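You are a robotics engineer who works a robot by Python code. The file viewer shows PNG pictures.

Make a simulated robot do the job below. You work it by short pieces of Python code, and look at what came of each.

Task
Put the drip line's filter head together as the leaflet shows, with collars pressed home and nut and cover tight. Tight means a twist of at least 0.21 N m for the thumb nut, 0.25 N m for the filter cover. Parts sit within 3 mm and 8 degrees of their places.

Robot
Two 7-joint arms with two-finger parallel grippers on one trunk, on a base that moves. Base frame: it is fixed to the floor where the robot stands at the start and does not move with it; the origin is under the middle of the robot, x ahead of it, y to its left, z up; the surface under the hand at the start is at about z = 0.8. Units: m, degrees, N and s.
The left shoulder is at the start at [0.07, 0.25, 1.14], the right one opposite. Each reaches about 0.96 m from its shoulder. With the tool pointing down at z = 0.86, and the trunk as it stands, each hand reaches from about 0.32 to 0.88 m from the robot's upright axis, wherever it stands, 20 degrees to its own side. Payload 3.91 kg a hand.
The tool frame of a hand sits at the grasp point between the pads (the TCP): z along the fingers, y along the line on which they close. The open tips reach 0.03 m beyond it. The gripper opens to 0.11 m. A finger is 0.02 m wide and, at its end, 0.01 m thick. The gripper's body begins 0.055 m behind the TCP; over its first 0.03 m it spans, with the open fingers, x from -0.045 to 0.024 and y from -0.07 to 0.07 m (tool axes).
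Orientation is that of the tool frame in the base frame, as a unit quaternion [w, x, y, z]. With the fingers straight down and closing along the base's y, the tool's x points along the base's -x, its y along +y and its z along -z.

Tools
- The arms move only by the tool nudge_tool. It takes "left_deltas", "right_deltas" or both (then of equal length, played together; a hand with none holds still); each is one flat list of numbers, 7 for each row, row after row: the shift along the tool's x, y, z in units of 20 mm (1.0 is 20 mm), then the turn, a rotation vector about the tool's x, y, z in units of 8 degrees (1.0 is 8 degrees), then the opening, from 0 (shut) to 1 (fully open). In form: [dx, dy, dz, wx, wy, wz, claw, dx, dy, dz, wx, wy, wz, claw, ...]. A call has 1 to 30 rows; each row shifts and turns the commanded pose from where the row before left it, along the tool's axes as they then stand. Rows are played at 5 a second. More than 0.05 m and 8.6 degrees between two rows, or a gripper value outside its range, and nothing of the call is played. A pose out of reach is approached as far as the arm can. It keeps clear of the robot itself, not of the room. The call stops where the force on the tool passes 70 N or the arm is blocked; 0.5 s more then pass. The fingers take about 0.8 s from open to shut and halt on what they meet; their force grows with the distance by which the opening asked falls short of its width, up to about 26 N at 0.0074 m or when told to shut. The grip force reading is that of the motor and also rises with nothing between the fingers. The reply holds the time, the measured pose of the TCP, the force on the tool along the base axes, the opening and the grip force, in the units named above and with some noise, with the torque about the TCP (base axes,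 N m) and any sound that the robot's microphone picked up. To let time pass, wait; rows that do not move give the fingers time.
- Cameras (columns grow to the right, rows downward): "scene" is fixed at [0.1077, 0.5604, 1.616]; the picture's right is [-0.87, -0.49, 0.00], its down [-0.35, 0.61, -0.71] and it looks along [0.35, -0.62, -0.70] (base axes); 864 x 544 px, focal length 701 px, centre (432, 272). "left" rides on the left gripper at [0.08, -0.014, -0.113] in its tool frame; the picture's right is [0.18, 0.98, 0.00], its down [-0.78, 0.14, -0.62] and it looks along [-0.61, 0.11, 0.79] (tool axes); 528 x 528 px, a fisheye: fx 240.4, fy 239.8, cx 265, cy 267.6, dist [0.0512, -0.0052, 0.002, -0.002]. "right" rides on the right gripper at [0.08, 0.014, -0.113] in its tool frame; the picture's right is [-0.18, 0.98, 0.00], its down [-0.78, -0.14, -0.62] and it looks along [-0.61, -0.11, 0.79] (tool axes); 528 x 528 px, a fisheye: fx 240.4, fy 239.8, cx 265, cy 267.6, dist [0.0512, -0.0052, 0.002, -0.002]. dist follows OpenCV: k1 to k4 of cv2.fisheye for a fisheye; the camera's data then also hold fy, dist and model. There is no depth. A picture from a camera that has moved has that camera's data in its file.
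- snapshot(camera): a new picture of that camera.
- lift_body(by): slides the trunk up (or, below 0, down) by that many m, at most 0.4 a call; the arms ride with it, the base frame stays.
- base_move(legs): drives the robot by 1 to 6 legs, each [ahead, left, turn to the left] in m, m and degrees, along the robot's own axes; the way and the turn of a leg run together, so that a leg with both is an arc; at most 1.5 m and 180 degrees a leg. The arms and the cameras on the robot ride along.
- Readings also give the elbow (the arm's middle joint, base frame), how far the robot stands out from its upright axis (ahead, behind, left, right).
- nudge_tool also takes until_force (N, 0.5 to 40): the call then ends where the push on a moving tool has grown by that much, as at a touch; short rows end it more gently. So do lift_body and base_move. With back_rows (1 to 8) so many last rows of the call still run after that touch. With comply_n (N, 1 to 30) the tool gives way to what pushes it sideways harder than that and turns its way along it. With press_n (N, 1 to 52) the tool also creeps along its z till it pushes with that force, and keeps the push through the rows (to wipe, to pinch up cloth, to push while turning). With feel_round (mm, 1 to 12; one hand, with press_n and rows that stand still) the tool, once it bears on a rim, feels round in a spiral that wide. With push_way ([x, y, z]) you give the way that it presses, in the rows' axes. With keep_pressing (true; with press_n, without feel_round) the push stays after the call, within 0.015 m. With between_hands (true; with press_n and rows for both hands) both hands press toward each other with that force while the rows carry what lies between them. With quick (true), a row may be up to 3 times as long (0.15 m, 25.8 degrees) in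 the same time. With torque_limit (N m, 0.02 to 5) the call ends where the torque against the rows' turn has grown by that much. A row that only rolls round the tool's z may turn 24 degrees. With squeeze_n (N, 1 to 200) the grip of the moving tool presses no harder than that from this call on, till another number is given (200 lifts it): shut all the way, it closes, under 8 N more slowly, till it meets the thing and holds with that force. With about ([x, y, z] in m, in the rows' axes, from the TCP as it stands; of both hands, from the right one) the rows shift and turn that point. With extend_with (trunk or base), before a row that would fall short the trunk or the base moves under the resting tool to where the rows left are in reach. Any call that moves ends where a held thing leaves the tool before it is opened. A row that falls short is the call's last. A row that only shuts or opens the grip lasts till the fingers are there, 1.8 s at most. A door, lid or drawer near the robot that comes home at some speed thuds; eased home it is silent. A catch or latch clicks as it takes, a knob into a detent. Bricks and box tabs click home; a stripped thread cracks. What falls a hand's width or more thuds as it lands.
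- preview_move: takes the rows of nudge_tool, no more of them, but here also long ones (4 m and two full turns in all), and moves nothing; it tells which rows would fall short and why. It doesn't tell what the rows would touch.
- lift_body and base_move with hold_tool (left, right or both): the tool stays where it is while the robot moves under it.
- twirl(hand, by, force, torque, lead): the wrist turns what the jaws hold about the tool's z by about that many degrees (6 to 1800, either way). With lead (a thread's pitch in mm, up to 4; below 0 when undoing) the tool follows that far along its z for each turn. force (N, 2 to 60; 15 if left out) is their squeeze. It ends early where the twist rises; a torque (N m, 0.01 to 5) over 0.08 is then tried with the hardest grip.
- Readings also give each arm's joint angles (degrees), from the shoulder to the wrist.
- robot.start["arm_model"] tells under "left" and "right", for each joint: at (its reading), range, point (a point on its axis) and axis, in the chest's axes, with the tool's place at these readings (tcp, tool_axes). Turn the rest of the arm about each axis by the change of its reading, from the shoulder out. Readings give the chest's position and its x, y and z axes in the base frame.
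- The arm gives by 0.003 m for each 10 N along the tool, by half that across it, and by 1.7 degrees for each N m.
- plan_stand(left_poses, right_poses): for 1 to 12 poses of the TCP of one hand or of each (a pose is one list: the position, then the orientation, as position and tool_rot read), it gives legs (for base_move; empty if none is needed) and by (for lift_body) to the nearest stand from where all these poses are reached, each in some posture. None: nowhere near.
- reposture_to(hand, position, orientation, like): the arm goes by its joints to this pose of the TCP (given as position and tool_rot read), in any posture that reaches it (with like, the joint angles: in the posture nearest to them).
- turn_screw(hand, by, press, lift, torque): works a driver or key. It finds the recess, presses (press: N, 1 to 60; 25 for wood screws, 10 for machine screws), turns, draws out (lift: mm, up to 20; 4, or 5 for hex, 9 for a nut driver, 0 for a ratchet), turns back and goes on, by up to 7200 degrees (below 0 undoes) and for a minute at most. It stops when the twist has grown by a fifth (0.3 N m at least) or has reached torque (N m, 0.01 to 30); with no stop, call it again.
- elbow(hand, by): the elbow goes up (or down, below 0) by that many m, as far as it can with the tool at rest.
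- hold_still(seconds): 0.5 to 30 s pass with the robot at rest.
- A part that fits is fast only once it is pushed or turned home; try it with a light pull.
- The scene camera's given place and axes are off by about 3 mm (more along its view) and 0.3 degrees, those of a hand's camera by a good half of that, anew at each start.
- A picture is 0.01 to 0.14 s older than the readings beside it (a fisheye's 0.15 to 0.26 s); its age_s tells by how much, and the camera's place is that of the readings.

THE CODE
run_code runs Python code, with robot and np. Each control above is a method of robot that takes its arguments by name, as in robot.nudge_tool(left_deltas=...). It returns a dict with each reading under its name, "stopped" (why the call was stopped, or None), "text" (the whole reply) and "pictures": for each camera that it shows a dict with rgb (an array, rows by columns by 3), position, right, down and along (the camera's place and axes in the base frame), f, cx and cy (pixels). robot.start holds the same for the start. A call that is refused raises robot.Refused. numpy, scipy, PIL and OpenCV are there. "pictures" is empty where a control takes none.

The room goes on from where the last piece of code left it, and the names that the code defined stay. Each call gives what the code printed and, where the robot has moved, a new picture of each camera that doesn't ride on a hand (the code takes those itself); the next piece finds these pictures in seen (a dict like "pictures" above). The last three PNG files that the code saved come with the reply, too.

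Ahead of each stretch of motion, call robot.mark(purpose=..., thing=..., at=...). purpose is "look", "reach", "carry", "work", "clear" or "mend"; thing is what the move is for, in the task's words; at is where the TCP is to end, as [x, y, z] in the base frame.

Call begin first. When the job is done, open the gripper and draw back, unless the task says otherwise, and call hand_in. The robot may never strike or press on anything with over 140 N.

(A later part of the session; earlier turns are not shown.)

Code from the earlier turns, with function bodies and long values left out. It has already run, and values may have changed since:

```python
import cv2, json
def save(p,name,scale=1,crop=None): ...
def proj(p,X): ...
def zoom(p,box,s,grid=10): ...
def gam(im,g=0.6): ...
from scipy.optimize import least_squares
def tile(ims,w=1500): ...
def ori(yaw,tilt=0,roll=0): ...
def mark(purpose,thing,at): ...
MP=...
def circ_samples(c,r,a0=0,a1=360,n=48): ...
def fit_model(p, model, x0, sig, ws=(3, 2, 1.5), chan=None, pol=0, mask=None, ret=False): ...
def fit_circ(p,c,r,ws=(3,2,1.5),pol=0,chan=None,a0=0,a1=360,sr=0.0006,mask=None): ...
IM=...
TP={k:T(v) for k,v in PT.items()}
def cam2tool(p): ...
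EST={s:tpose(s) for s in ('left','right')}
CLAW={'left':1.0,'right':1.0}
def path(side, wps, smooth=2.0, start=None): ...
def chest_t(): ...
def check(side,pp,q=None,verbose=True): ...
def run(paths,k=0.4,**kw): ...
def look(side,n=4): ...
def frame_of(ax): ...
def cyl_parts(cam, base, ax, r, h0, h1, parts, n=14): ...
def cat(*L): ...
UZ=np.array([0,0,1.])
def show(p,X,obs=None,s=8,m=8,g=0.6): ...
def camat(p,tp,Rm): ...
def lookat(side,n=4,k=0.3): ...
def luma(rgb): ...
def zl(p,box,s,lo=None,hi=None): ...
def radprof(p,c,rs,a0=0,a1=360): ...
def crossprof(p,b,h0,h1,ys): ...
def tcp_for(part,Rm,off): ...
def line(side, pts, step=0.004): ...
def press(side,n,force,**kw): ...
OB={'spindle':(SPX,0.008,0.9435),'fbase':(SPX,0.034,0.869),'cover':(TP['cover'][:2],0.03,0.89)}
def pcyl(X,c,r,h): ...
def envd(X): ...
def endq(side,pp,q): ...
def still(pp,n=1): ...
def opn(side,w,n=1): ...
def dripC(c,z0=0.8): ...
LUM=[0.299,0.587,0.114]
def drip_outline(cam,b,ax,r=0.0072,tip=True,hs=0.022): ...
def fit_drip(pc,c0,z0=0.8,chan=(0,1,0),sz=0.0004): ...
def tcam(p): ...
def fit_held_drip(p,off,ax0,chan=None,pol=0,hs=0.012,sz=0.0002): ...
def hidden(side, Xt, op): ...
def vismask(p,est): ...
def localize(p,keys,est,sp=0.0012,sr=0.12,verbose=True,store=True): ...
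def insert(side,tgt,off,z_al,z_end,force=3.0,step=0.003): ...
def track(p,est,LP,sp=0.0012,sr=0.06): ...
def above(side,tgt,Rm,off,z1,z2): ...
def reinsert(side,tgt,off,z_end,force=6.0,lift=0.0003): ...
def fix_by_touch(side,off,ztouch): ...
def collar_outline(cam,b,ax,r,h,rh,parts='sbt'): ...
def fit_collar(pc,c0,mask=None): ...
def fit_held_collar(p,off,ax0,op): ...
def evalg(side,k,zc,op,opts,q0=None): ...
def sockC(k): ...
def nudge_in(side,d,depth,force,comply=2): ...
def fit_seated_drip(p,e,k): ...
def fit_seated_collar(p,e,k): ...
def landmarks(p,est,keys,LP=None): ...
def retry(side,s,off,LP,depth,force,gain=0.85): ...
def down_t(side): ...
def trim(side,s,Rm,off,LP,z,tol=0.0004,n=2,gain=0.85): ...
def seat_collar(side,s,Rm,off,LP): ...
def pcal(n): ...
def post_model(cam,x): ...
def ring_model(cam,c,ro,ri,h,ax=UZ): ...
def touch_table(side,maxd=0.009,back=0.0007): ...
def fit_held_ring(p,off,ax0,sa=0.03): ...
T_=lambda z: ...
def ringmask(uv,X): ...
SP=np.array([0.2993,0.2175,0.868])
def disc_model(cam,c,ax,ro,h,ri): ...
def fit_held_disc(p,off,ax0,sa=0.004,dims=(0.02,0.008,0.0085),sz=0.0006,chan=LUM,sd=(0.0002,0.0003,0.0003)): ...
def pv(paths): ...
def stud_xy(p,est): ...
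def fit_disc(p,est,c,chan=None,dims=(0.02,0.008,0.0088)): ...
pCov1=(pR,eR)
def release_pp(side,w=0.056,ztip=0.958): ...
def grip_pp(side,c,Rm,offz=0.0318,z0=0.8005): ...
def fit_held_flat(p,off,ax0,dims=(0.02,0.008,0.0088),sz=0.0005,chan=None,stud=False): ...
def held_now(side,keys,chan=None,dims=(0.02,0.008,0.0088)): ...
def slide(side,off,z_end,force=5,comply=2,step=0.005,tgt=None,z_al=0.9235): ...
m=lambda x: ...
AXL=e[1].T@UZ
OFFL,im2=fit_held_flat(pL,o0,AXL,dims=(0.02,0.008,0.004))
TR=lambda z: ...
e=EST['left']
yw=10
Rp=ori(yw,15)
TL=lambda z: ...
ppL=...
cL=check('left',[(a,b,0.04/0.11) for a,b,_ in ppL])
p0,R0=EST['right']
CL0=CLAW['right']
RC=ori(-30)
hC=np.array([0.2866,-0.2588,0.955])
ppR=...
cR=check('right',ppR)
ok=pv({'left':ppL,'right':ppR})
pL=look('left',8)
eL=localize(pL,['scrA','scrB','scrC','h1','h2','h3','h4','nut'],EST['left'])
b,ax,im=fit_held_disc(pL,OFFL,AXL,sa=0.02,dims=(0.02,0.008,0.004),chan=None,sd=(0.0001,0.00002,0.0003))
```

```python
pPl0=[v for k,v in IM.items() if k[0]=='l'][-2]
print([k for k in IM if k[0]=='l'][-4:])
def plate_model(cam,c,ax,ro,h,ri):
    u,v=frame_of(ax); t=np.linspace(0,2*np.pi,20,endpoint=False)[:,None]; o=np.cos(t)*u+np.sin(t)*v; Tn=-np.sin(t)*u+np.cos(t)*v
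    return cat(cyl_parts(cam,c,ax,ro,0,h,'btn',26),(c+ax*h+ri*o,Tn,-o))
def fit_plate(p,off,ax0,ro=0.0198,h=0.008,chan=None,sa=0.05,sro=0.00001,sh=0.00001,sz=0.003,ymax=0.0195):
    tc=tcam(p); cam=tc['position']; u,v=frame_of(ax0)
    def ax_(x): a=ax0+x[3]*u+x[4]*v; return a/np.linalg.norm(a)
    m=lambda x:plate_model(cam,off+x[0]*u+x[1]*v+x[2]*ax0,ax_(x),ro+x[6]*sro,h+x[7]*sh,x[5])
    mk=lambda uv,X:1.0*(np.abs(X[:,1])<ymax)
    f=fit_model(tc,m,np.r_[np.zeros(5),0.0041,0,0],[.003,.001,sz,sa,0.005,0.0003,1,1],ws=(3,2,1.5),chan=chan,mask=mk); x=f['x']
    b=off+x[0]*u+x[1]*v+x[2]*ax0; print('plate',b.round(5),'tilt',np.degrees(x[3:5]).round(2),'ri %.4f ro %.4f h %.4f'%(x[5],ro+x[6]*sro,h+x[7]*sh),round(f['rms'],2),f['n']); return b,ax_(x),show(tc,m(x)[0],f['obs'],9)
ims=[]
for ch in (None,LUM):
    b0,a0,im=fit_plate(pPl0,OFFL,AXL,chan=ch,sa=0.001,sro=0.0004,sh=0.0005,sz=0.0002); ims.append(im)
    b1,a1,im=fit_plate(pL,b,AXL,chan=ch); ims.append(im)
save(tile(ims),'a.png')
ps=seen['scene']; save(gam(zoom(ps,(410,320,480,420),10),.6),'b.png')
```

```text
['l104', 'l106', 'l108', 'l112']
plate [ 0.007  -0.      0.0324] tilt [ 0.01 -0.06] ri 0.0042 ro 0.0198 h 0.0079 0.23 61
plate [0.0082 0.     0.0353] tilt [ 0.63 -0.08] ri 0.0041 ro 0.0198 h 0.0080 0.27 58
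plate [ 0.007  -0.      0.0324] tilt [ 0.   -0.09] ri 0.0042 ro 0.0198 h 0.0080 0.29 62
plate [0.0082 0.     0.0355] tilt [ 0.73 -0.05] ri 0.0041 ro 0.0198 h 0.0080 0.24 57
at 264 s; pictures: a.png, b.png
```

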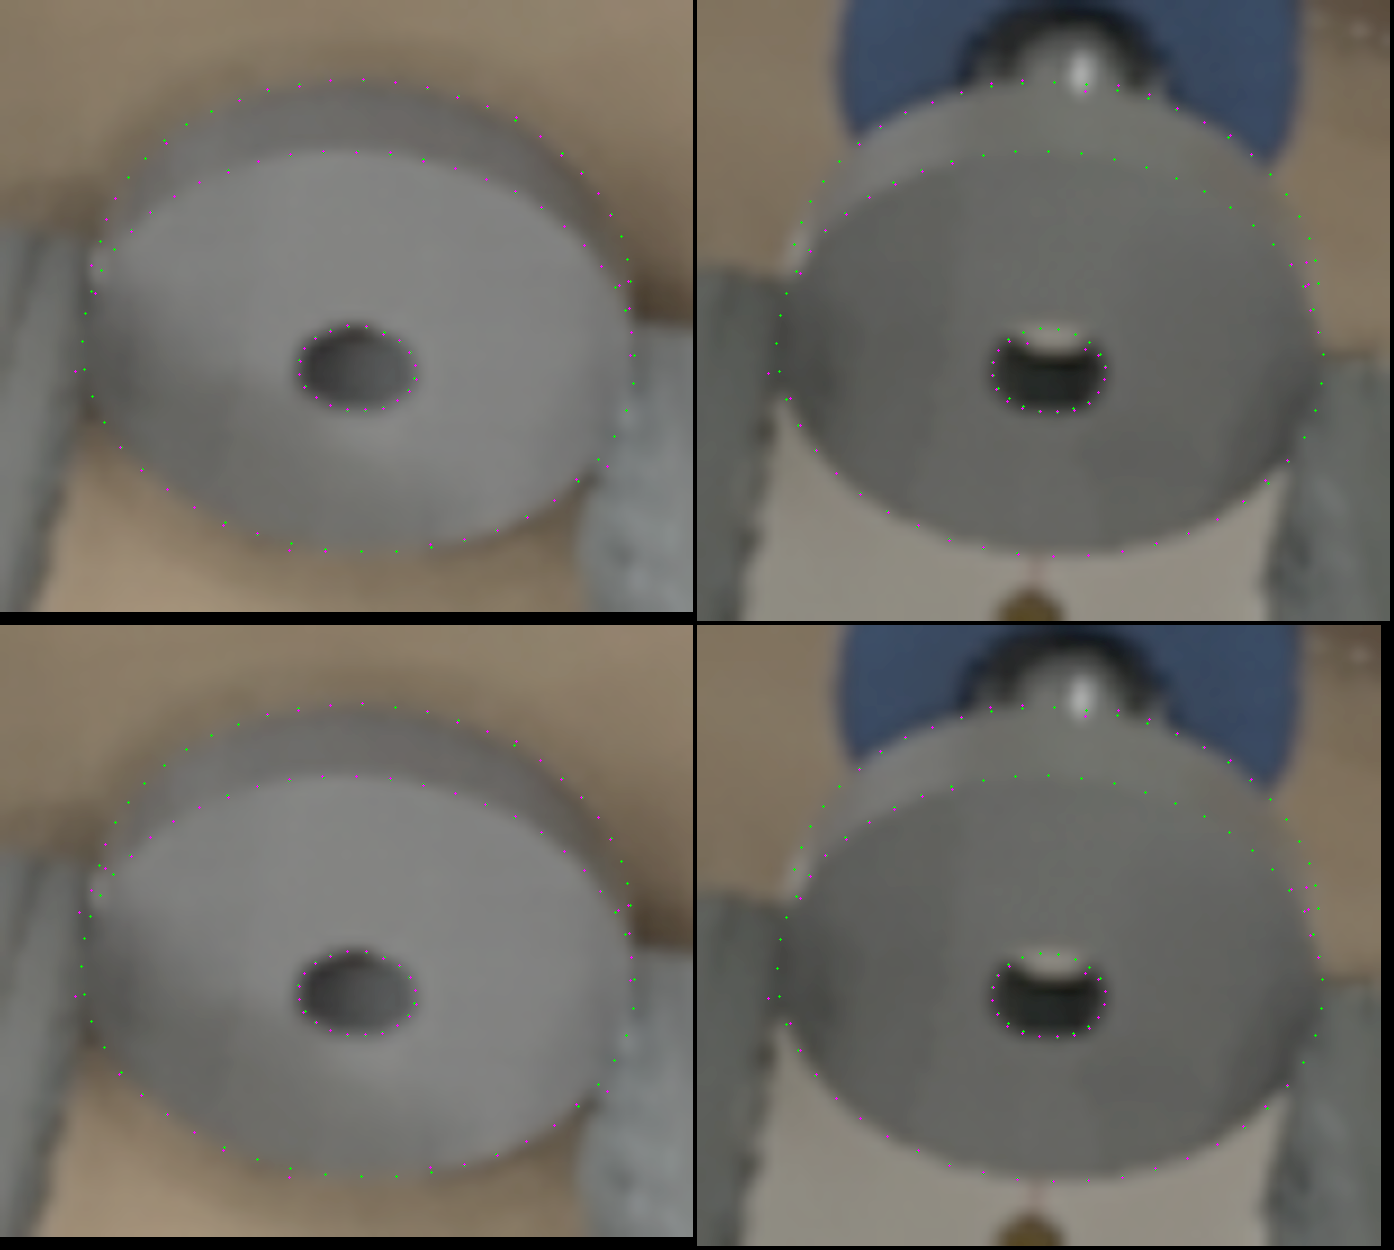

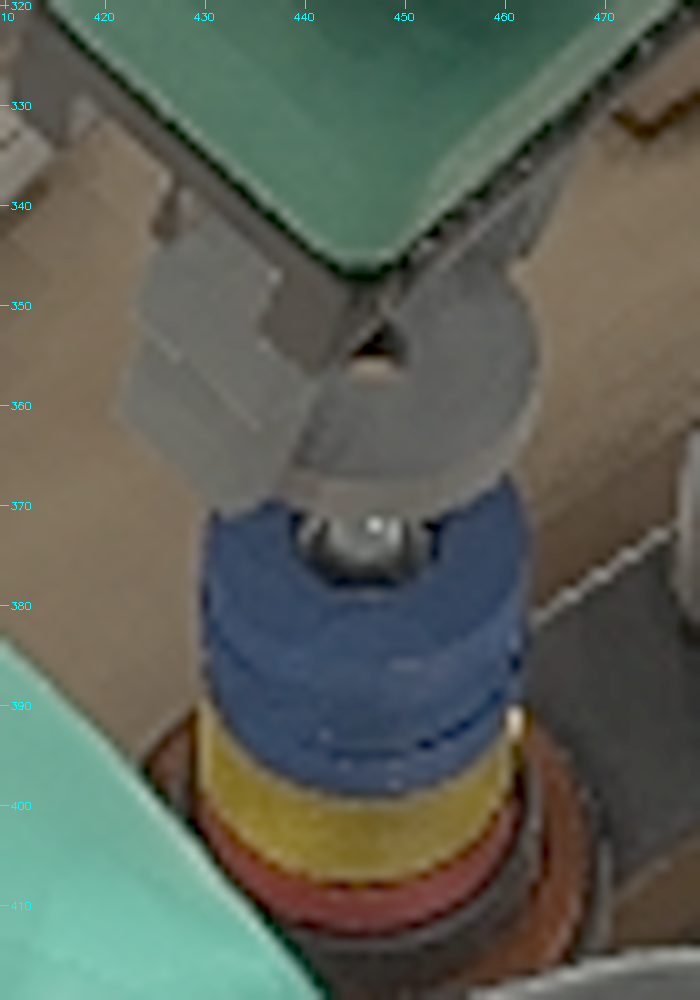

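```python
OFFL=np.array([0.0081,0.0,0.0354]); EST['left']=eL; print(eL[0]+eL[1]@OFFL-SP)
LPL=landmarks(pL,eL,['scrA','scrB','C1','C2','h1','h2','h3','h4','nut']); print(list(LPL))
Rm=eL[1]; T=lambda z:tcp_for([0.2993,0.2175,z],Rm,OFFL)
pp=line('left',[T(0.948),T(0.944)],0.002); EST_=EST['left']; EST['left']=(pp[-1][0],Rm); pp+=line('left',[T(0.919)],0.004); EST['left']=EST_
r=run({'left':pp},until_force=3.0,comply_n=1.5); print('part',EST['left'][0]+EST['left'][1]@OFFL)
pL=look('left',6); eL=track(pL,EST['left'],LPL); EST['left']=eL
b1,a1,im=fit_plate(pL,OFFL,AXL); print(eL[0]+eL[1]@b1); save(tile([im,gam(zoom(pL,(200,150,330,300),4),.5)]),'a.png')
```

```text
[-0.0008 -0.0003  0.0815]
['scrA', 'scrB', 'h1', 'h2', 'h3', 'h4', 'C1', 'C2']
left t 266.4 stop stopped in row 10 (left hand): the force on the tool changed by as much as was asked; the commanded pose now lies on the row's line, as far along as the tool got p [0.2984 0.2186 0.9575] F [-0.3 -0.1  0. ] T [-0.02 -0.01 -0.01] w 0.0377 g 25.8 q [  91.   27. -105.  137. -112.   89.  -50.] sw 7
   >> left joints allow a turn about the tool's z of: [130.0, -230.0]
   >> stopped in row 10 (left hand): the force on the tool changed by as much as was asked; the commanded pose now lies on the row's line, as far along as the tool got
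part [0.2997 0.2189 0.9212]
track d [ 0.12 -1.23  0.33] [-0.01 -0.12 -0.05] {'scrA': 0.26, 'scrB': 0.11, 'h1': 0.11, 'h2': 0.12, 'h3': 0.11, 'h4': 0.02, 'C1': 0.05, 'C2': 0.32}
plate [0.0079 0.0001 0.036 ] tilt [ 0.43 -0.13] ri 0.0042 ro 0.0198 h 0.0080 0.33 66
[0.3002 0.2178 0.921 ]
at 266 s; pictures: scene, a.png
```

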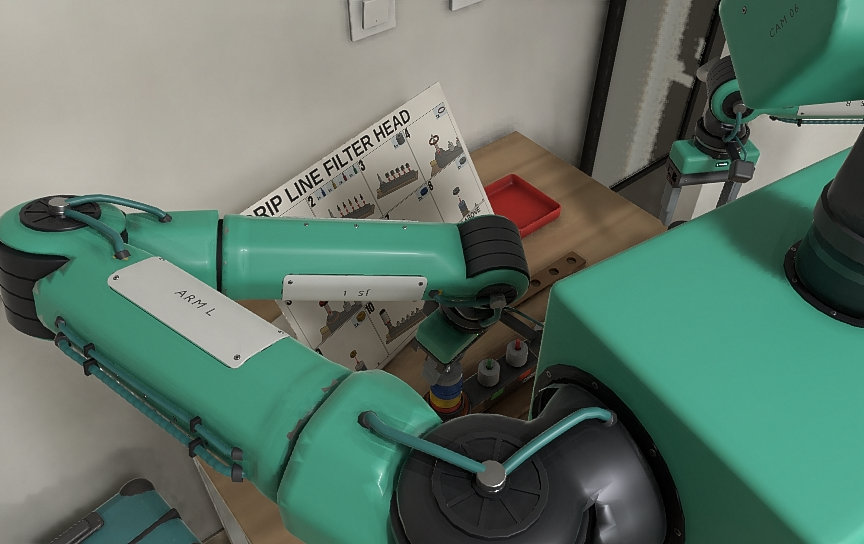

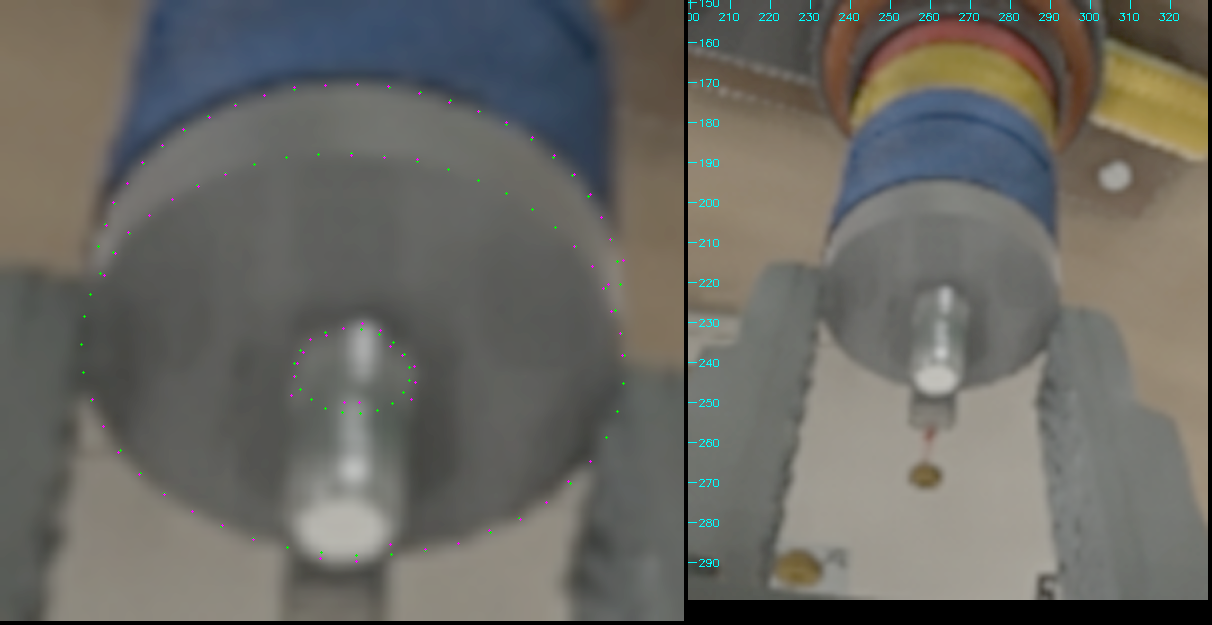

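```python
OB['stack']=(SP[:2].copy(),0.0205,0.929)
print(chest_t()[0])
CL0=CLAW['left']
for z in (0.83,0.85,0.87,0.9,0.93):
  for yw in (10,):
    Rg=ori(yw); c=np.array([*TP['nut'][:2],z])
    pp=path('left',[((0.30,0.25,0.99),Rg,0.045,0.03),((0.31,0.38,0.92),Rg,0.045,0.03),(c,Rg,None,0.02)]); print(z,end=' '); check('left',pp)
ims=[]
for k in [k for k in IM if k[0]=='l'][-16:]:
    p=IM[k]
    try:
        uv=proj(p,TP['nut'][None])[0]
    except Exception as e_: continue
    if 30<uv[0]<498 and 18<uv[1]<498 and np.hypot(*(uv-265))<270:
        d=np.linalg.norm(p['position']-TP['nut']); print(k,uv.round(),round(d,3))
        x0,y0=max(0,uv[0]-30),max(0,uv[1]-30); ims.append(gam(zoom(p,(x0,y0,x0+60,y0+60),5,0),.6))
save(tile(ims),'a.png')
pR=look('right',8); save(gam(pR['rgb'],.6),'b.png',2)
```

```text
[-0.0774  0.1866  1.2146]
0.83 left 15 rows; ikerr 0.0001 {'hand-spindle': (0.0, 0), 'hand-fbase': (0.062, 0), 'hand-spindle2': (0.009, 0), 'hand-fbase2': (0.076, 0), 'hand-stack': (0.001, 0)} q [  75.   69. -118.  140. -128.   69.  -83.] sw 15
0.85 left 15 rows; ikerr 0.0000 {'hand-spindle': (0.0, 0), 'hand-fbase': (0.062, 0), 'hand-spindle2': (0.009, 0), 'hand-fbase2': (0.076, 0), 'hand-stack': (0.001, 0)} q [  77.   71. -117.  142. -125.   71.  -84.] sw 14
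0.87 left 14 rows; ikerr 0.0001 {'hand-spindle': (0.0, 0), 'hand-fbase': (0.062, 0), 'hand-spindle2': (0.009, 0), 'hand-fbase2': (0.076, 0), 'hand-stack': (0.001, 0)} q [  80.   72. -116.  144. -122.   72.  -84.] sw 12
0.9 left 13 rows; ikerr 0.0101 {'hand-spindle': (0.0, 0), 'hand-fbase': (0.062, 0), 'hand-spindle2': (0.009, 0), 'hand-fbase2': (0.076, 0), 'hand-stack': (0.001, 0)} q [  36.   72.  -62.  144. -116.   88.  -94.] sw -4
0.93 left 13 rows; ikerr 0.0195 {'hand-spindle': (0.0, 0), 'hand-fbase': (0.062, 0), 'hand-spindle2': (0.009, 0), 'hand-fbase2': (0.076, 0), 'hand-stack': (0.001, 0)} q [  30.   70.  -48.  144. -109.   96.  -96.] sw -10
l89 [442. 130.] 0.328
l90 [477. 140.] 0.281
l92 [427. 126.] 0.352
l95 [438. 116.] 0.324
l96 [468. 120.] 0.283
l98 [175.  49.] 0.142
l100 [435.  98.] 0.319
l102 [454. 101.] 0.294
l112 [432. 182.] 0.363
l113 [442. 194.] 0.342
at 266 s; pictures: a.png, b.png
```

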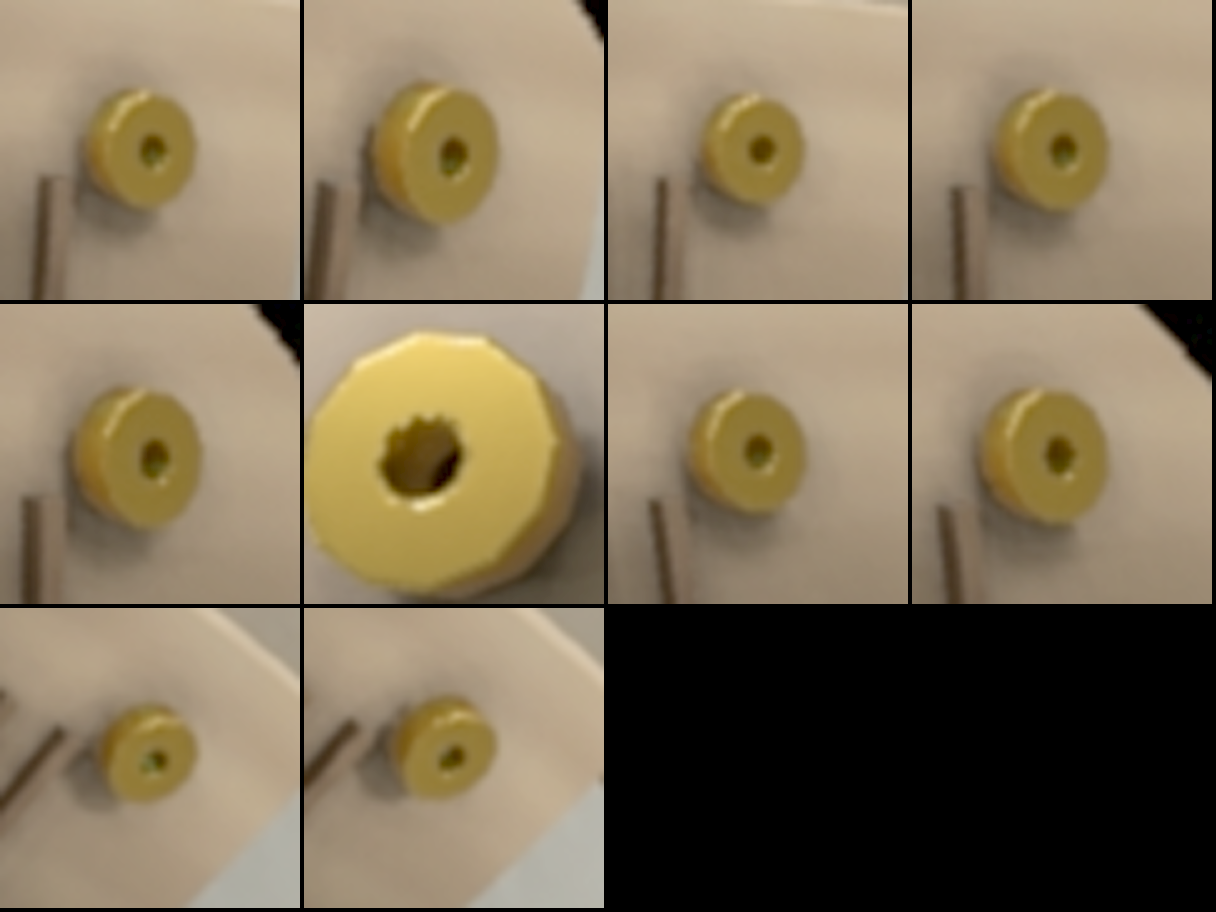

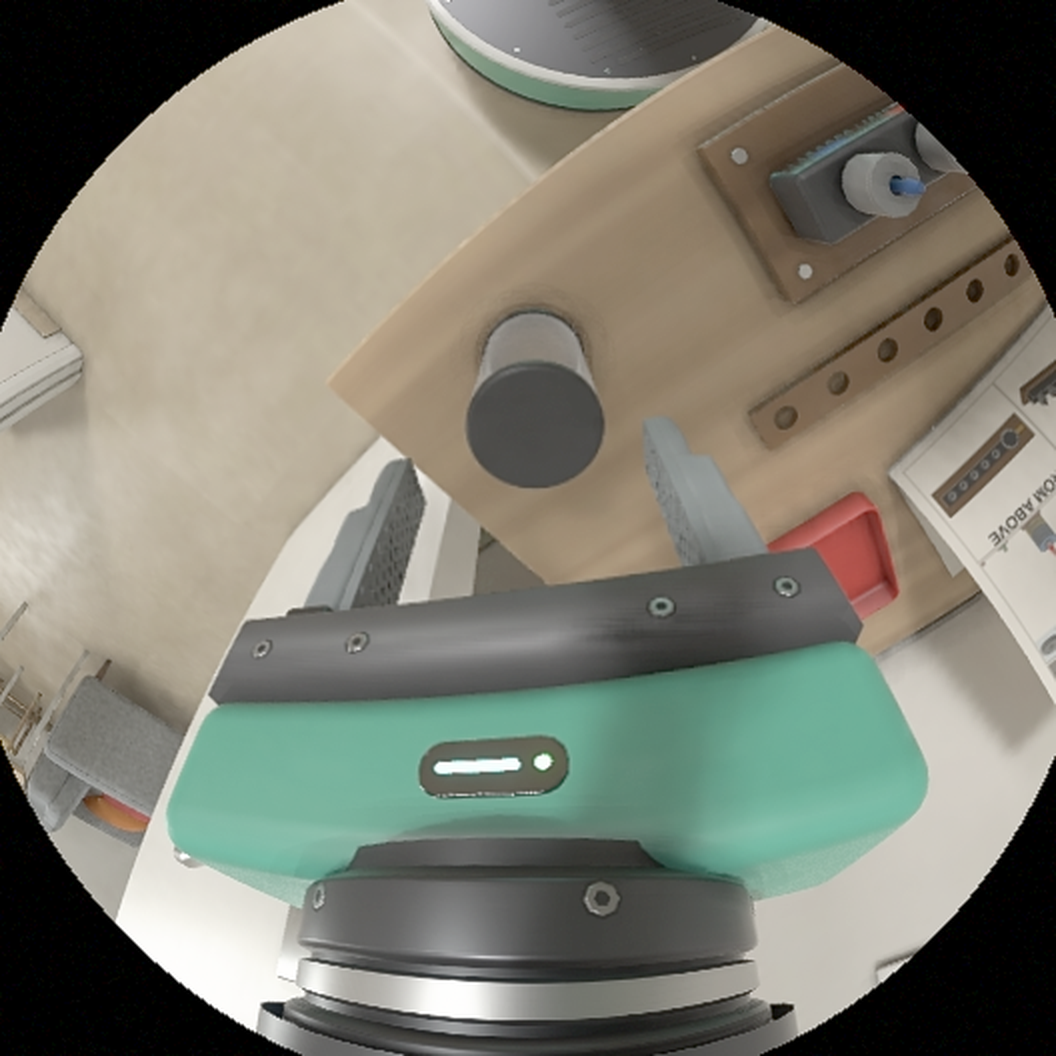

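```python
def poly_top(c,z,ra,ph,n=12,m=2):
    X=[];T=[];O=[]
    for i in range(n):
        a=ph+i*2*np.pi/n; o=np.array([np.cos(a),np.sin(a),0]); t=np.array([-o[1],o[0],0])
        for s_ in np.linspace(-0.5,0.5,m+2)[1:-1]*1.6: X.append(np.array([c[0],c[1],z])+ra*o+t*s_*2*ra*np.tan(np.pi/n)); T.append(t); O.append(o)
    return np.array(X),np.array(T),np.array(O)
p=IM['l98']; e98=cam2tool(p); e98=localize(p,['scrA','scrB','nut'],e98,store=False); pc=camat(p,*e98); cam=pc['position']
best=[]
for ph in np.radians([0,7.5,15,22.5]):
    m=lambda x:cat(poly_top(x[:2],0.8146,x[2],x[3]),circ_samples([x[0],x[1],0.8146],x[4],n=16))
    f=fit_model(pc,m,[*TP['nut'][:2],0.0138,ph,0.004],[.002,.002,.001,0.3,.0005],ws=(3,2,1.5),chan=LUM); print(f['x'].round(4),np.degrees(f['x'][3]).round(1),round(f['rms'],3),f['n']); best.append((f['rms'],f))
f=min(best,key=lambda a:a[0])[1]; fN=f
Xb=poly_top(f['x'][:2],0.8005,f['x'][2],f['x'][3])[0]
im=show(pc,np.vstack([m(f['x'])[0],Xb]),f['obs'],10)
eR=localize(pR,['scrA','scrB','scrC','h2','h3','h4','h5','h6'],EST['right']); EST['right']=eR; pc=camat(pR,*eR); cam=pc['position']
def cover_model(cam,c,ax,rb,H,rc,hc=0.004): return cat(cyl_parts(cam,c,ax,rb,0.004,H-0.012,'s',8),cyl_parts(cam,c,ax,rb,0,0,'b',12),cyl_parts(cam,c,ax,rc,H-hc,H,'bt',20))
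m=lambda x:cover_model(cam,np.array([x[0],x[1],0.8005]),UZ,x[2],x[3],x[4],x[5])
f=fit_model(pc,m,[0.2866,-0.2588,0.0295,0.09,0.0295,0.004],[.003,.003,.001,.01,.001,.002],ws=(6,4,3,2,1.5),chan=LUM); print(f['x'].round(4),f['rms'],f['n']); fC=f
save(tile([im,show(pc,m(f['x'])[0],f['obs'],8)]),'a.png')
```

```text
loc d [-0.    0.42  0.2 ] [0.   0.   0.02] {'scrB': 0.02, 'nut': 0.05}
[ 0.2548  0.4298  0.0132 -0.0963  0.0043] -5.5 0.284 32
[ 0.2549  0.4298  0.0133 -0.0457  0.0042] -2.6 0.247 31
[0.2548 0.4298 0.0132 0.4217 0.0043] 24.2 0.286 32
[0.2548 0.4298 0.0132 0.4243 0.0043] 24.3 0.274 32
loc d [0.46 1.13 0.34] [-0.01  0.03 -0.06] {'scrC': 0.08, 'h2': 0.17, 'h3': 0.08, 'h4': 0.07, 'h5': 0.17, 'h6': 0.15}
[ 0.2901 -0.2571  0.0278  0.0939  0.0278  0.0038] 0.21127730248880103 67
at 266 s; pictures: a.png
```

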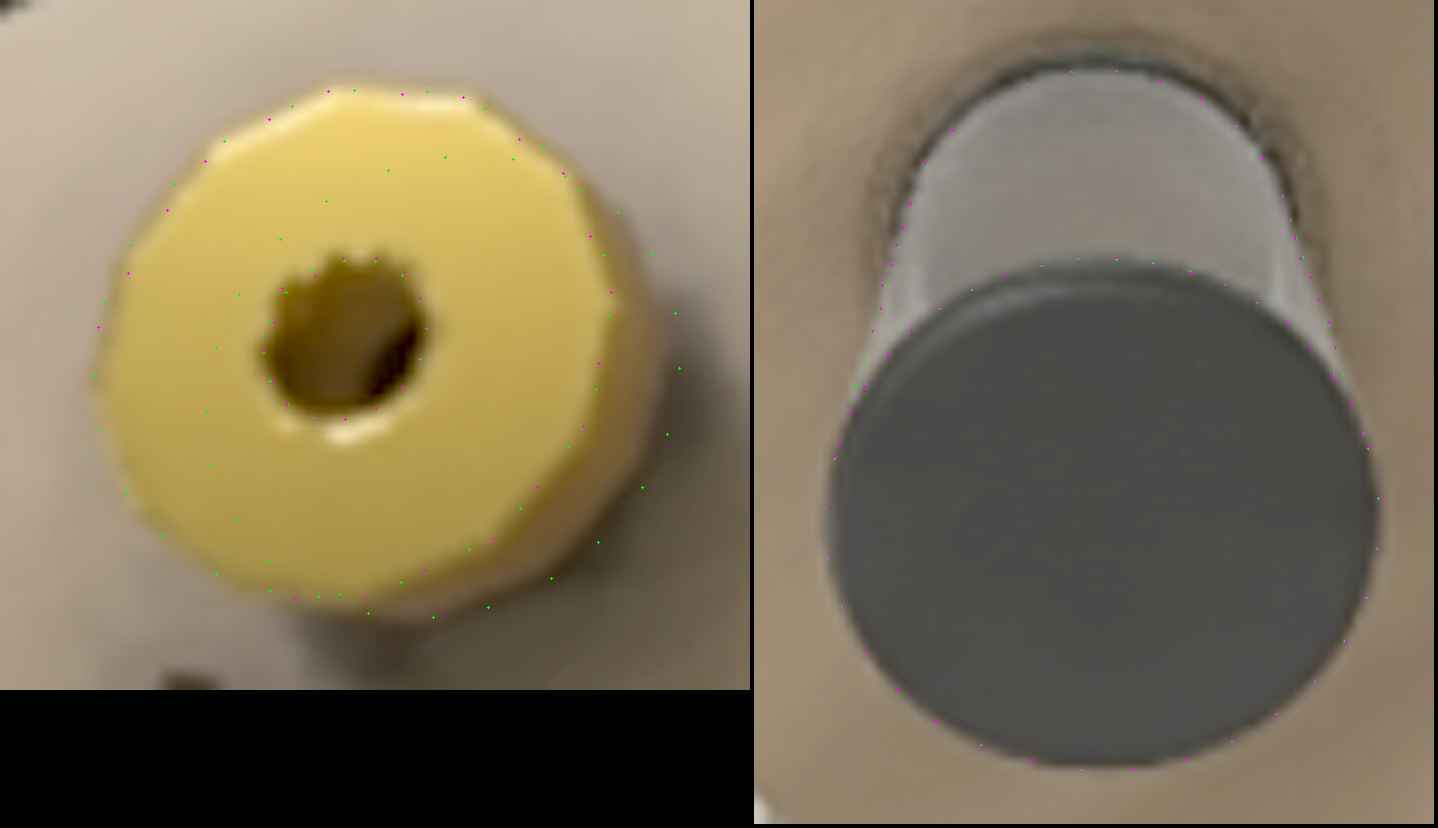

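```python
def ortho(pc,x0,x1,y0,y1,z,res=0.0002):
    xs=np.arange(x1,x0,-res); ys=np.arange(y1,y0,-res); Xg,Yg=np.meshgrid(xs,ys,indexing='ij')
    uv=proj(pc,np.stack([Xg.ravel(),Yg.ravel(),np.full(Xg.size,z)],-1)).reshape(*Xg.shape,2).astype(np.float32)
    im=gam(cv2.remap(pc['rgb'],uv[...,0],uv[...,1],cv2.INTER_CUBIC),.6).copy()
    for x in np.arange(np.ceil(x0/0.01)*0.01,x1,0.01):
        r_=int((x1-x)/res); cv2.line(im,(0,r_),(8,r_),(0,255,255),1); cv2.putText(im,'%.2f'%x,(10,r_+4),0,0.35,(0,0,255),1)
    for y in np.arange(np.ceil(y0/0.01)*0.01,y1,0.01):
        c_=int((y1-y)/res); cv2.line(im,(c_,0),(c_,8),(0,255,255),1); cv2.putText(im,'%.2f'%y,(c_-12,20),0,0.35,(0,0,255),1)
    return im
pc98=camat(IM['l98'],*e98); p=IM['l96']; pc96=camat(p,*localize(p,['scrA','scrB','nut'],cam2tool(p),store=False))
save(tile([ortho(pc98,0.21,0.35,0.36,0.48,0.8005),ortho(pc96,0.21,0.35,0.36,0.48,0.8005)]),'a.png')
```

```text
loc d [-1.38 -1.07  0.83] [-0.04 -0.02  0.09] {'scrA': 0.11, 'scrB': 0.08, 'nut': 0.11}
at 266 s; pictures: a.png
```

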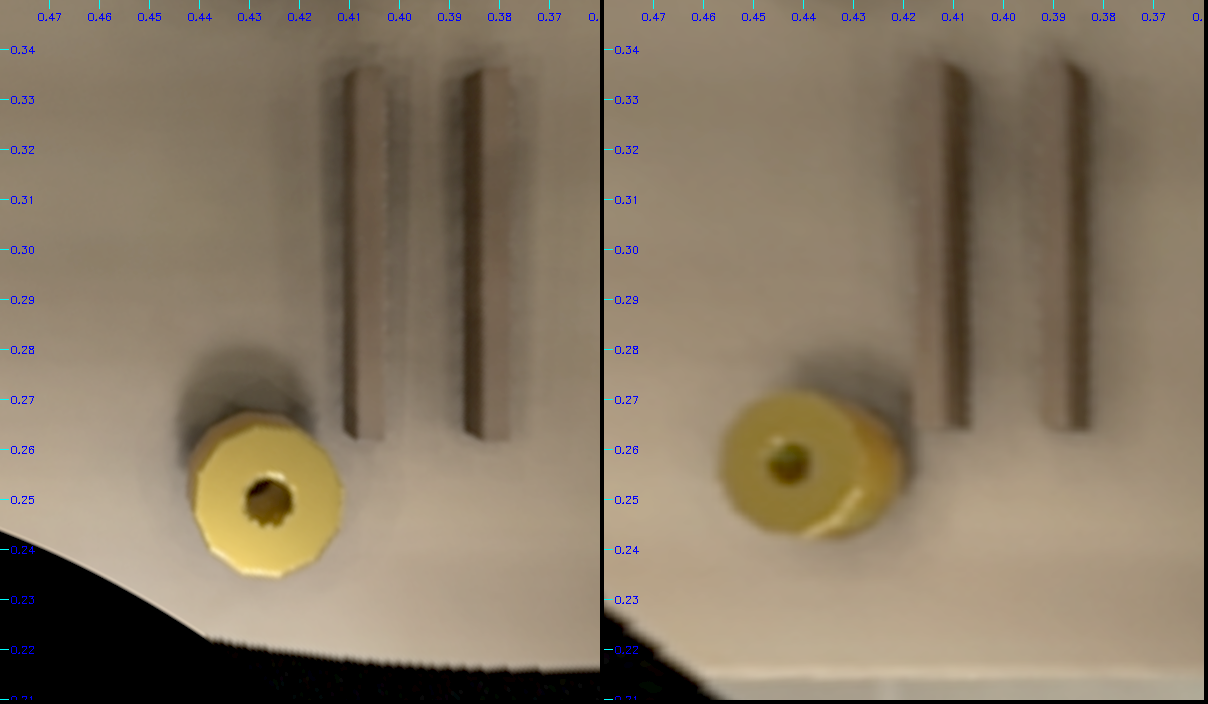

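```python
p0,R0=EST['left']; CL0=CLAW['left']; CLAW['left']=0.054/0.11
RN=ori(-35); cN=np.array([0.2548,0.4298]); hN=np.array([0.259,0.424,0.853])
ppL=still(path('left',[(p0+[0,0,0.012],None,None,0.012),((p0[0],p0[1],0.994),None,None,0.022),((0.305,0.275,0.99),ori(-5,8),None,0.03),((0.295,0.36,0.915),RN,0.042,0.035),((0.272,0.408,0.872),RN,None,0.025),(hN,RN,None,0.015)],2.0),2); cL=check('left',ppL)
g=np.array([*cN,0.833])
ok=pv({'left':ppL+[(g,RN,0.042/0.11)]}); CLAW['left']=CL0
```

```text
left 18 rows; ikerr 0.0002 {'hand-spindle': (0.013, 4), 'hand-fbase': (0.061, 0), 'hand-spindle2': (0.019, 0), 'hand-fbase2': (0.072, 8), 'hand-stack': (0.005, 0)} q [  83.   68. -122.  142. -124.   69. -127.] sw 15
every row is in reach
at 266 s; pictures: scene
```

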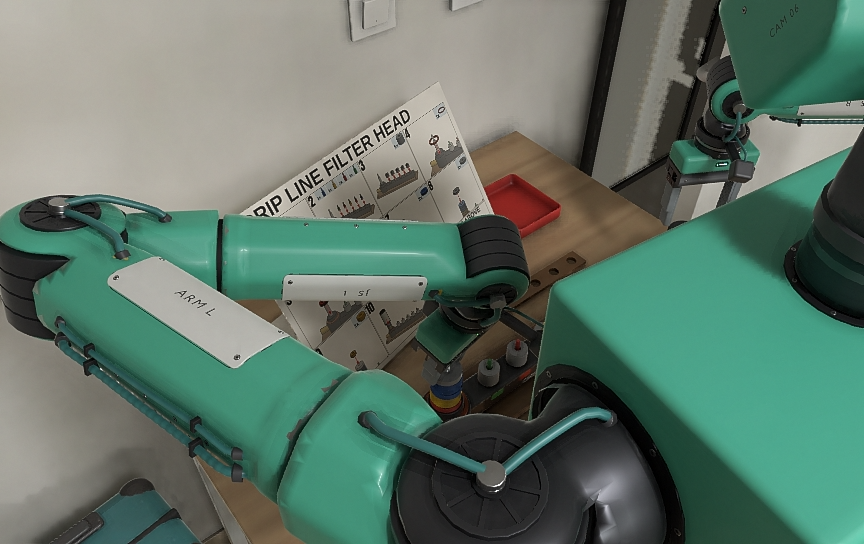

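```python
mark('clear','end plate',EST['left'][0]+[0,0,0.04]); opn('left',0.054)
mark('reach','thumb nut',g)
r=run({'left':ppL})
pL,pc=lookat('left',8); cam=pc['position']; eL=EST['left']
def nut_model(cam,c,ra,h,ph,ri):
    Xt,Tt,Ot=poly_top(c,c[2]+h,ra,ph); Xb,Tb,Ob=poly_top(c,c[2],ra,ph); near=((cam-Xb)*Ob).sum(1)>0
    return cat((Xt,Tt,Ot),(Xb,Tb,Ob),circ_samples([c[0],c[1],c[2]+h],ri,n=16)),np.r_[np.ones(len(Xt)),near,np.ones(16)]
def fit_nut(pc,c,ph):
    cam=pc['position']; w=nut_model(cam,np.array([*c,0.8005]),0.0132,0.013,ph,0.0042)[1]
    m=lambda x:nut_model(cam,np.array([x[0],x[1],0.8005]),x[2],x[3],x[4],x[5])[0]
    f=fit_model(pc,m,[*c,0.0132,0.013,ph,0.0042],[.002,.002,.0005,.002,0.2,.0005],ws=(4,3,2,1.5),chan=None,mask=lambda uv,X:w*1.0); print(f['x'].round(4),np.degrees(f['x'][4]).round(1),round(f['rms'],2),f['n'])
    return f,show(pc,m(f['x'])[0][w>0],f['obs'],12)
fN,im=fit_nut(pc,cN,np.radians(-5)); save(im,'a.png'); save(gam(pL['rgb'],.6),'b.png',2)
```

```text
left t 267.0 stop None p [0.298  0.219  0.9576] F [-0.4 -0.6  0.1] T [0.   0.04 0.  ] w 0.0537 g 0.0 q [  91.   27. -105.  137. -112.   89.  -50.] sw 7
   >> left joints allow a turn about the tool's z of: [130.0, -230.0]
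left t 271.3 stop None p [0.2584 0.4266 0.8516] F [-0.8  0.2  0.5] T [ 0.   -0.01 -0.01] w 0.0428 g 0.0 q [  80.   69. -120.  142. -124.   70. -127.] sw 15
   >> left joints allow a turn about the tool's z of: [50.0, -300.0]
   err mm [-0.6  2.6 -1.4] deg [-0.09  0.24  0.12]
[ 0.2584  0.4287  0.0143  0.0072 -0.0988  0.0042] -5.7 0.27 37
at 271 s; pictures: scene, a.png, b.png
```

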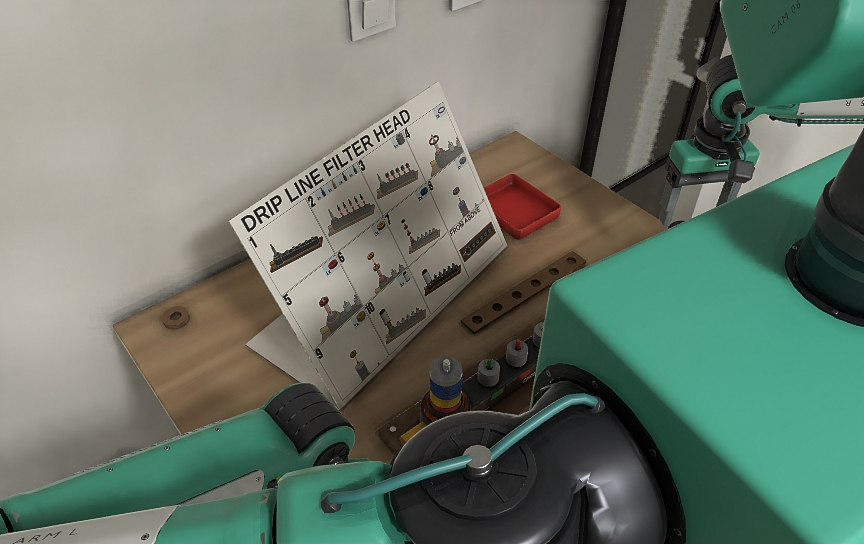

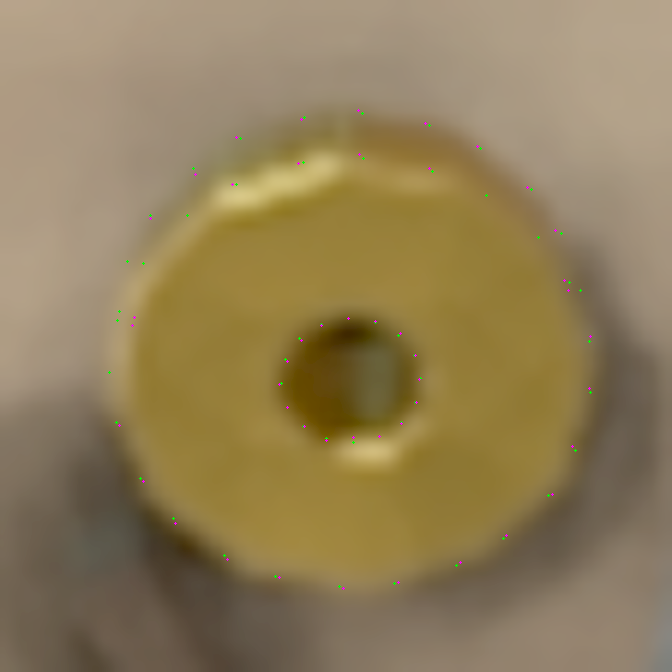

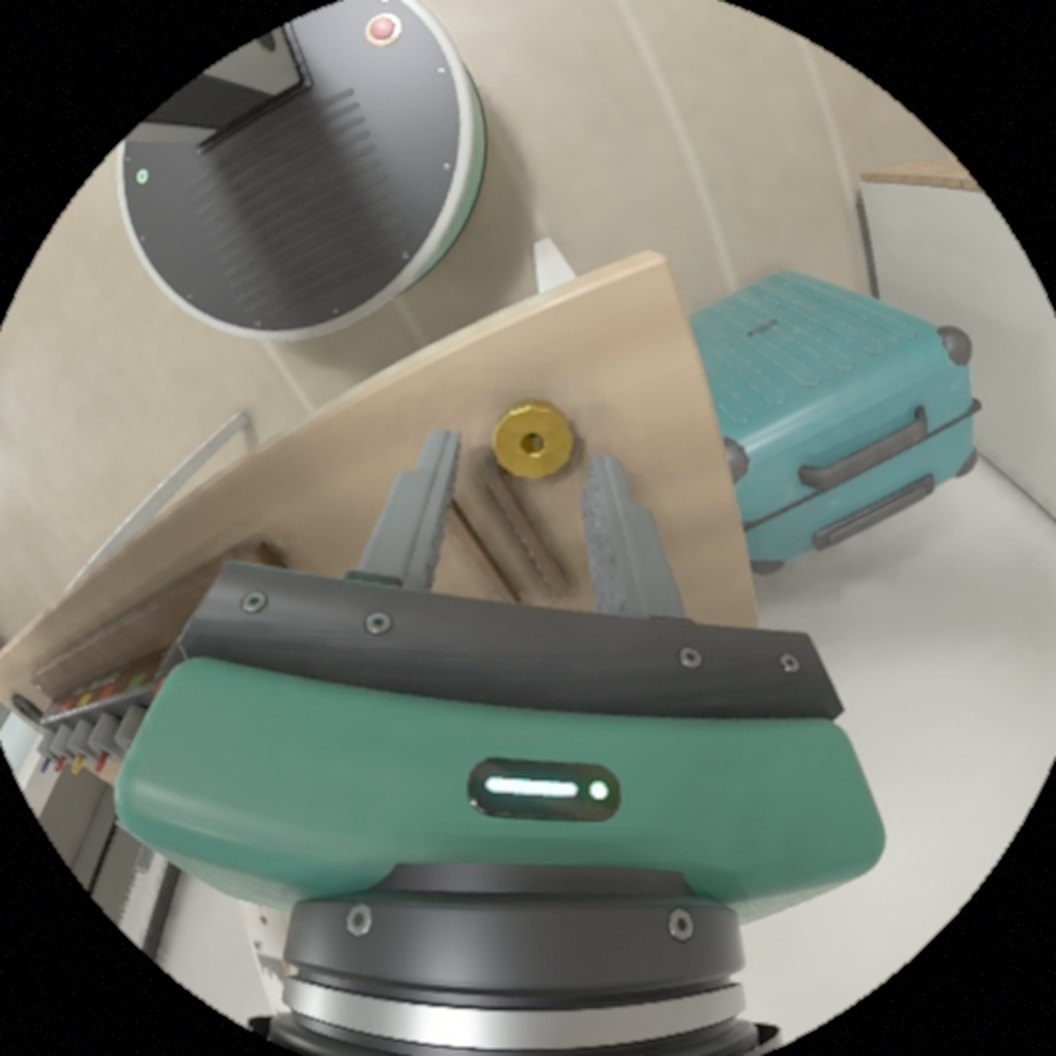

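```python
keys=['l89','l90','l92','l95','l96','l98','l100','l102','l112','l113']
PCs={}
for k in keys:
    p=IM[k]
    try: PCs[k]=camat(p,*localize(p,['scrA','scrB','scrC','h1','h2','h3'],cam2tool(p),store=False,verbose=False))
    except Exception as e_: print(k,'fail')
UV={}
for k,q in PCs.items():
    f=fit_circ(q,TP['nut'],0.004,pol=1,chan=LUM)
    if f: UV[k]=proj(q,np.array([[*f['x'][:2],TP['nut'][2]]]))[0]
fn=lambda X:np.concatenate([proj(PCs[k],X[None])[0]-UV[k] for k in UV]); o=least_squares(fn,TP['nut'],loss='soft_l1',f_scale=0.3); print(o.x,o.fun.round(1))
for zt in (0.8146,0.8125,0.8105):
    m=lambda x:cat(poly_top(x[:2],zt,x[2],x[3]),circ_samples([x[0],x[1],zt],x[4],n=16))
    f=fit_model(pc,m,[0.2548+(0.8146-zt)*0.45,0.4298,0.0135,np.radians(-5),0.004],[.002,.002,.001,0.3,.0005],ws=(3,2,1.5),chan=None); print(zt,f['x'].round(4),round(f['rms'],3),f['n'])
ims=[]
for k in ('l96','l98','l113','l112'):
    q=PCs[k]; ims.append(show(q,np.vstack([poly_top(cN,0.8146,0.0132,np.radians(-5))[0],poly_top(cN,0.8005,0.0132,np.radians(-5))[0]]),None,12 if k!='l98' else 7))
save(tile(ims),'a.png')
ps=seen['scene']; save(tile([gam(zoom(ps,(335,320,400,385),10),.7)]),'b.png')
```

```text
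[0.2549 0.4301 0.8145] [-0.2 -0.2  0.4 -0.2 -0.  -0.  -0.2  0.1  0.   0.2  0.   0.   0.2 -0.2 -0.1 -0.  -0.3  0.3  0.1  0. ]
0.8146 [ 0.2553  0.4301  0.0138 -0.0928  0.004 ] 0.137 30
0.8125 [ 0.2562  0.4297  0.014  -0.0995  0.0041] 0.222 31
0.8105 [ 0.2572  0.4293  0.0141 -0.0964  0.0041] 0.137 30
at 271 s; pictures: a.png, b.png
```

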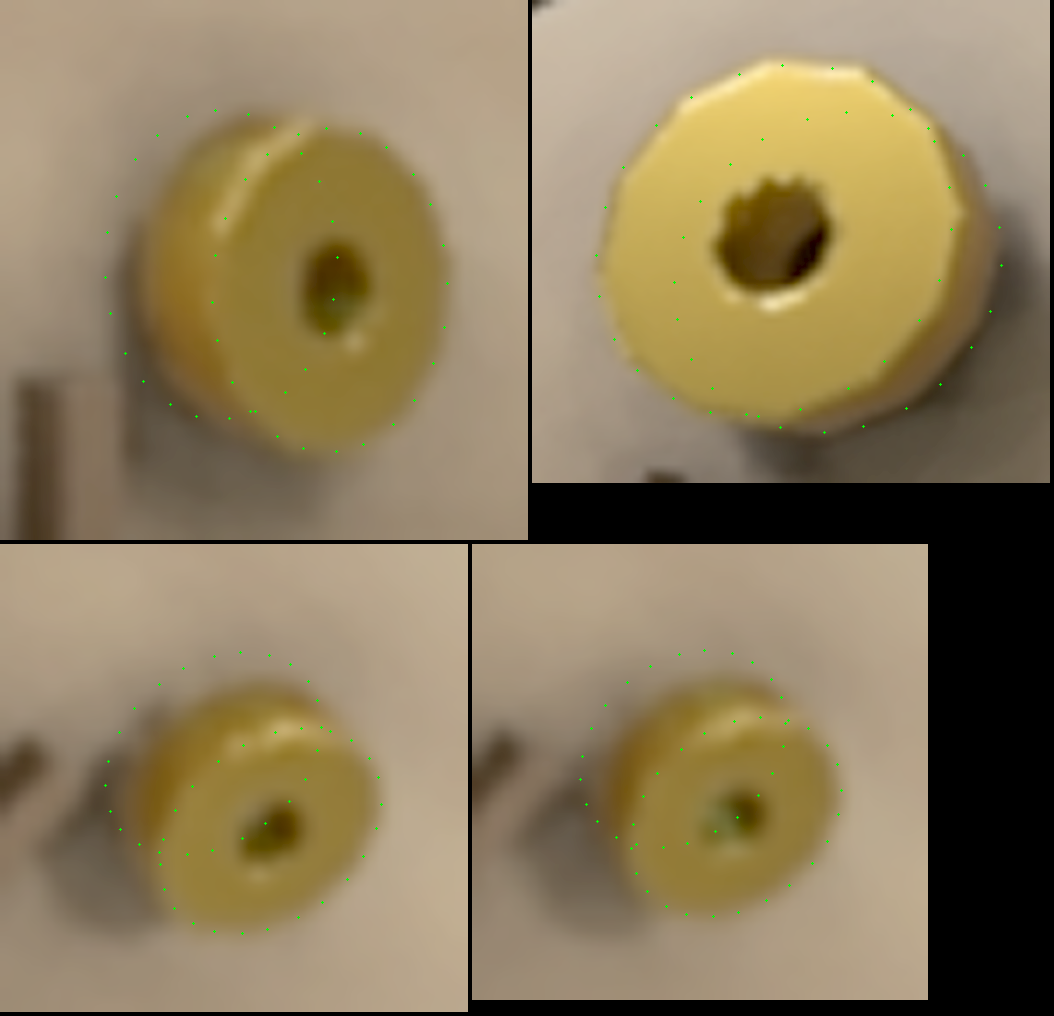

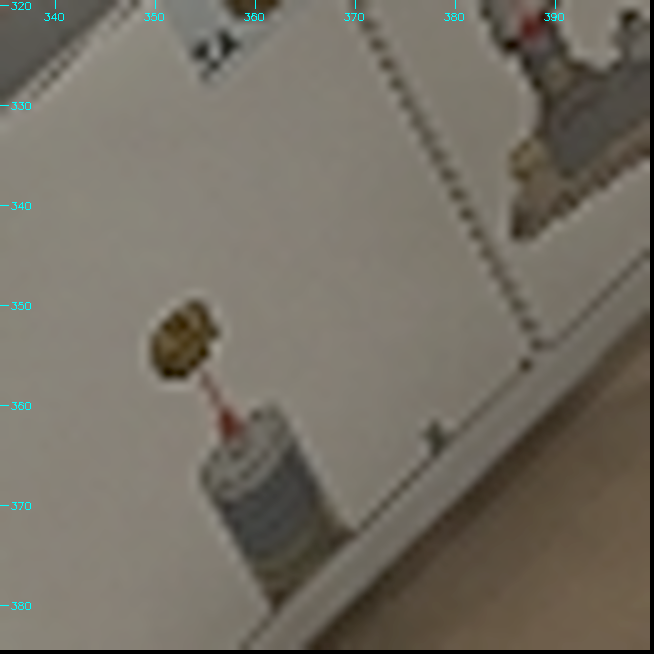

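```python
pc1=camat(pCov1[0],*pCov1[1]); pc2=camat(pR,*EST['right'])
ims=[]; res=[]
for q,c0 in ((pc1,[0.2875,-0.2575]),(pc2,[0.288,-0.256])):
    cam=q['position']; m=lambda x:cyl_parts(cam,np.array([x[0],x[1],0.8005]),UZ,x[2],0,0,'b',24)
    f=fit_model(q,m,[*c0,0.029],[.002,.002,.001],ws=(2.5,2,1.5),chan=LUM,pol=1); print(f['x'].round(4),f['rms'],f['n']); ims.append(show(q,m(f['x'])[0],f['obs'],10))
cam=pc2['position']
for H in (0.090,0.092,0.094,0.096,0.098):
    m=lambda x:cyl_parts(cam,np.array([x[0],x[1],0.8005]),UZ,x[2],H-0.004,H,'bt',24)
    f=fit_model(pc2,m,[0.29-(H-0.094)*0.42,-0.257,0.028],[.002,.002,.001],ws=(3,2,1.5),chan=LUM,pol=1); print(H,f['x'].round(4),round(f['rms'],2))
save(tile(ims),'a.png')
```

```text
[ 0.2883 -0.2563  0.0287] 0.17298043013541725 24
[ 0.2898 -0.257   0.03  ] 0.23559732108803413 23
0.09 [ 0.2916 -0.2582  0.0284] 0.14
0.092 [ 0.2908 -0.2577  0.0281] 0.14
0.094 [ 0.2901 -0.2571  0.0277] 0.14
0.096 [ 0.2894 -0.2565  0.0274] 0.14
0.098 [ 0.2887 -0.2559  0.0271] 0.14
at 271 s; pictures: a.png
```

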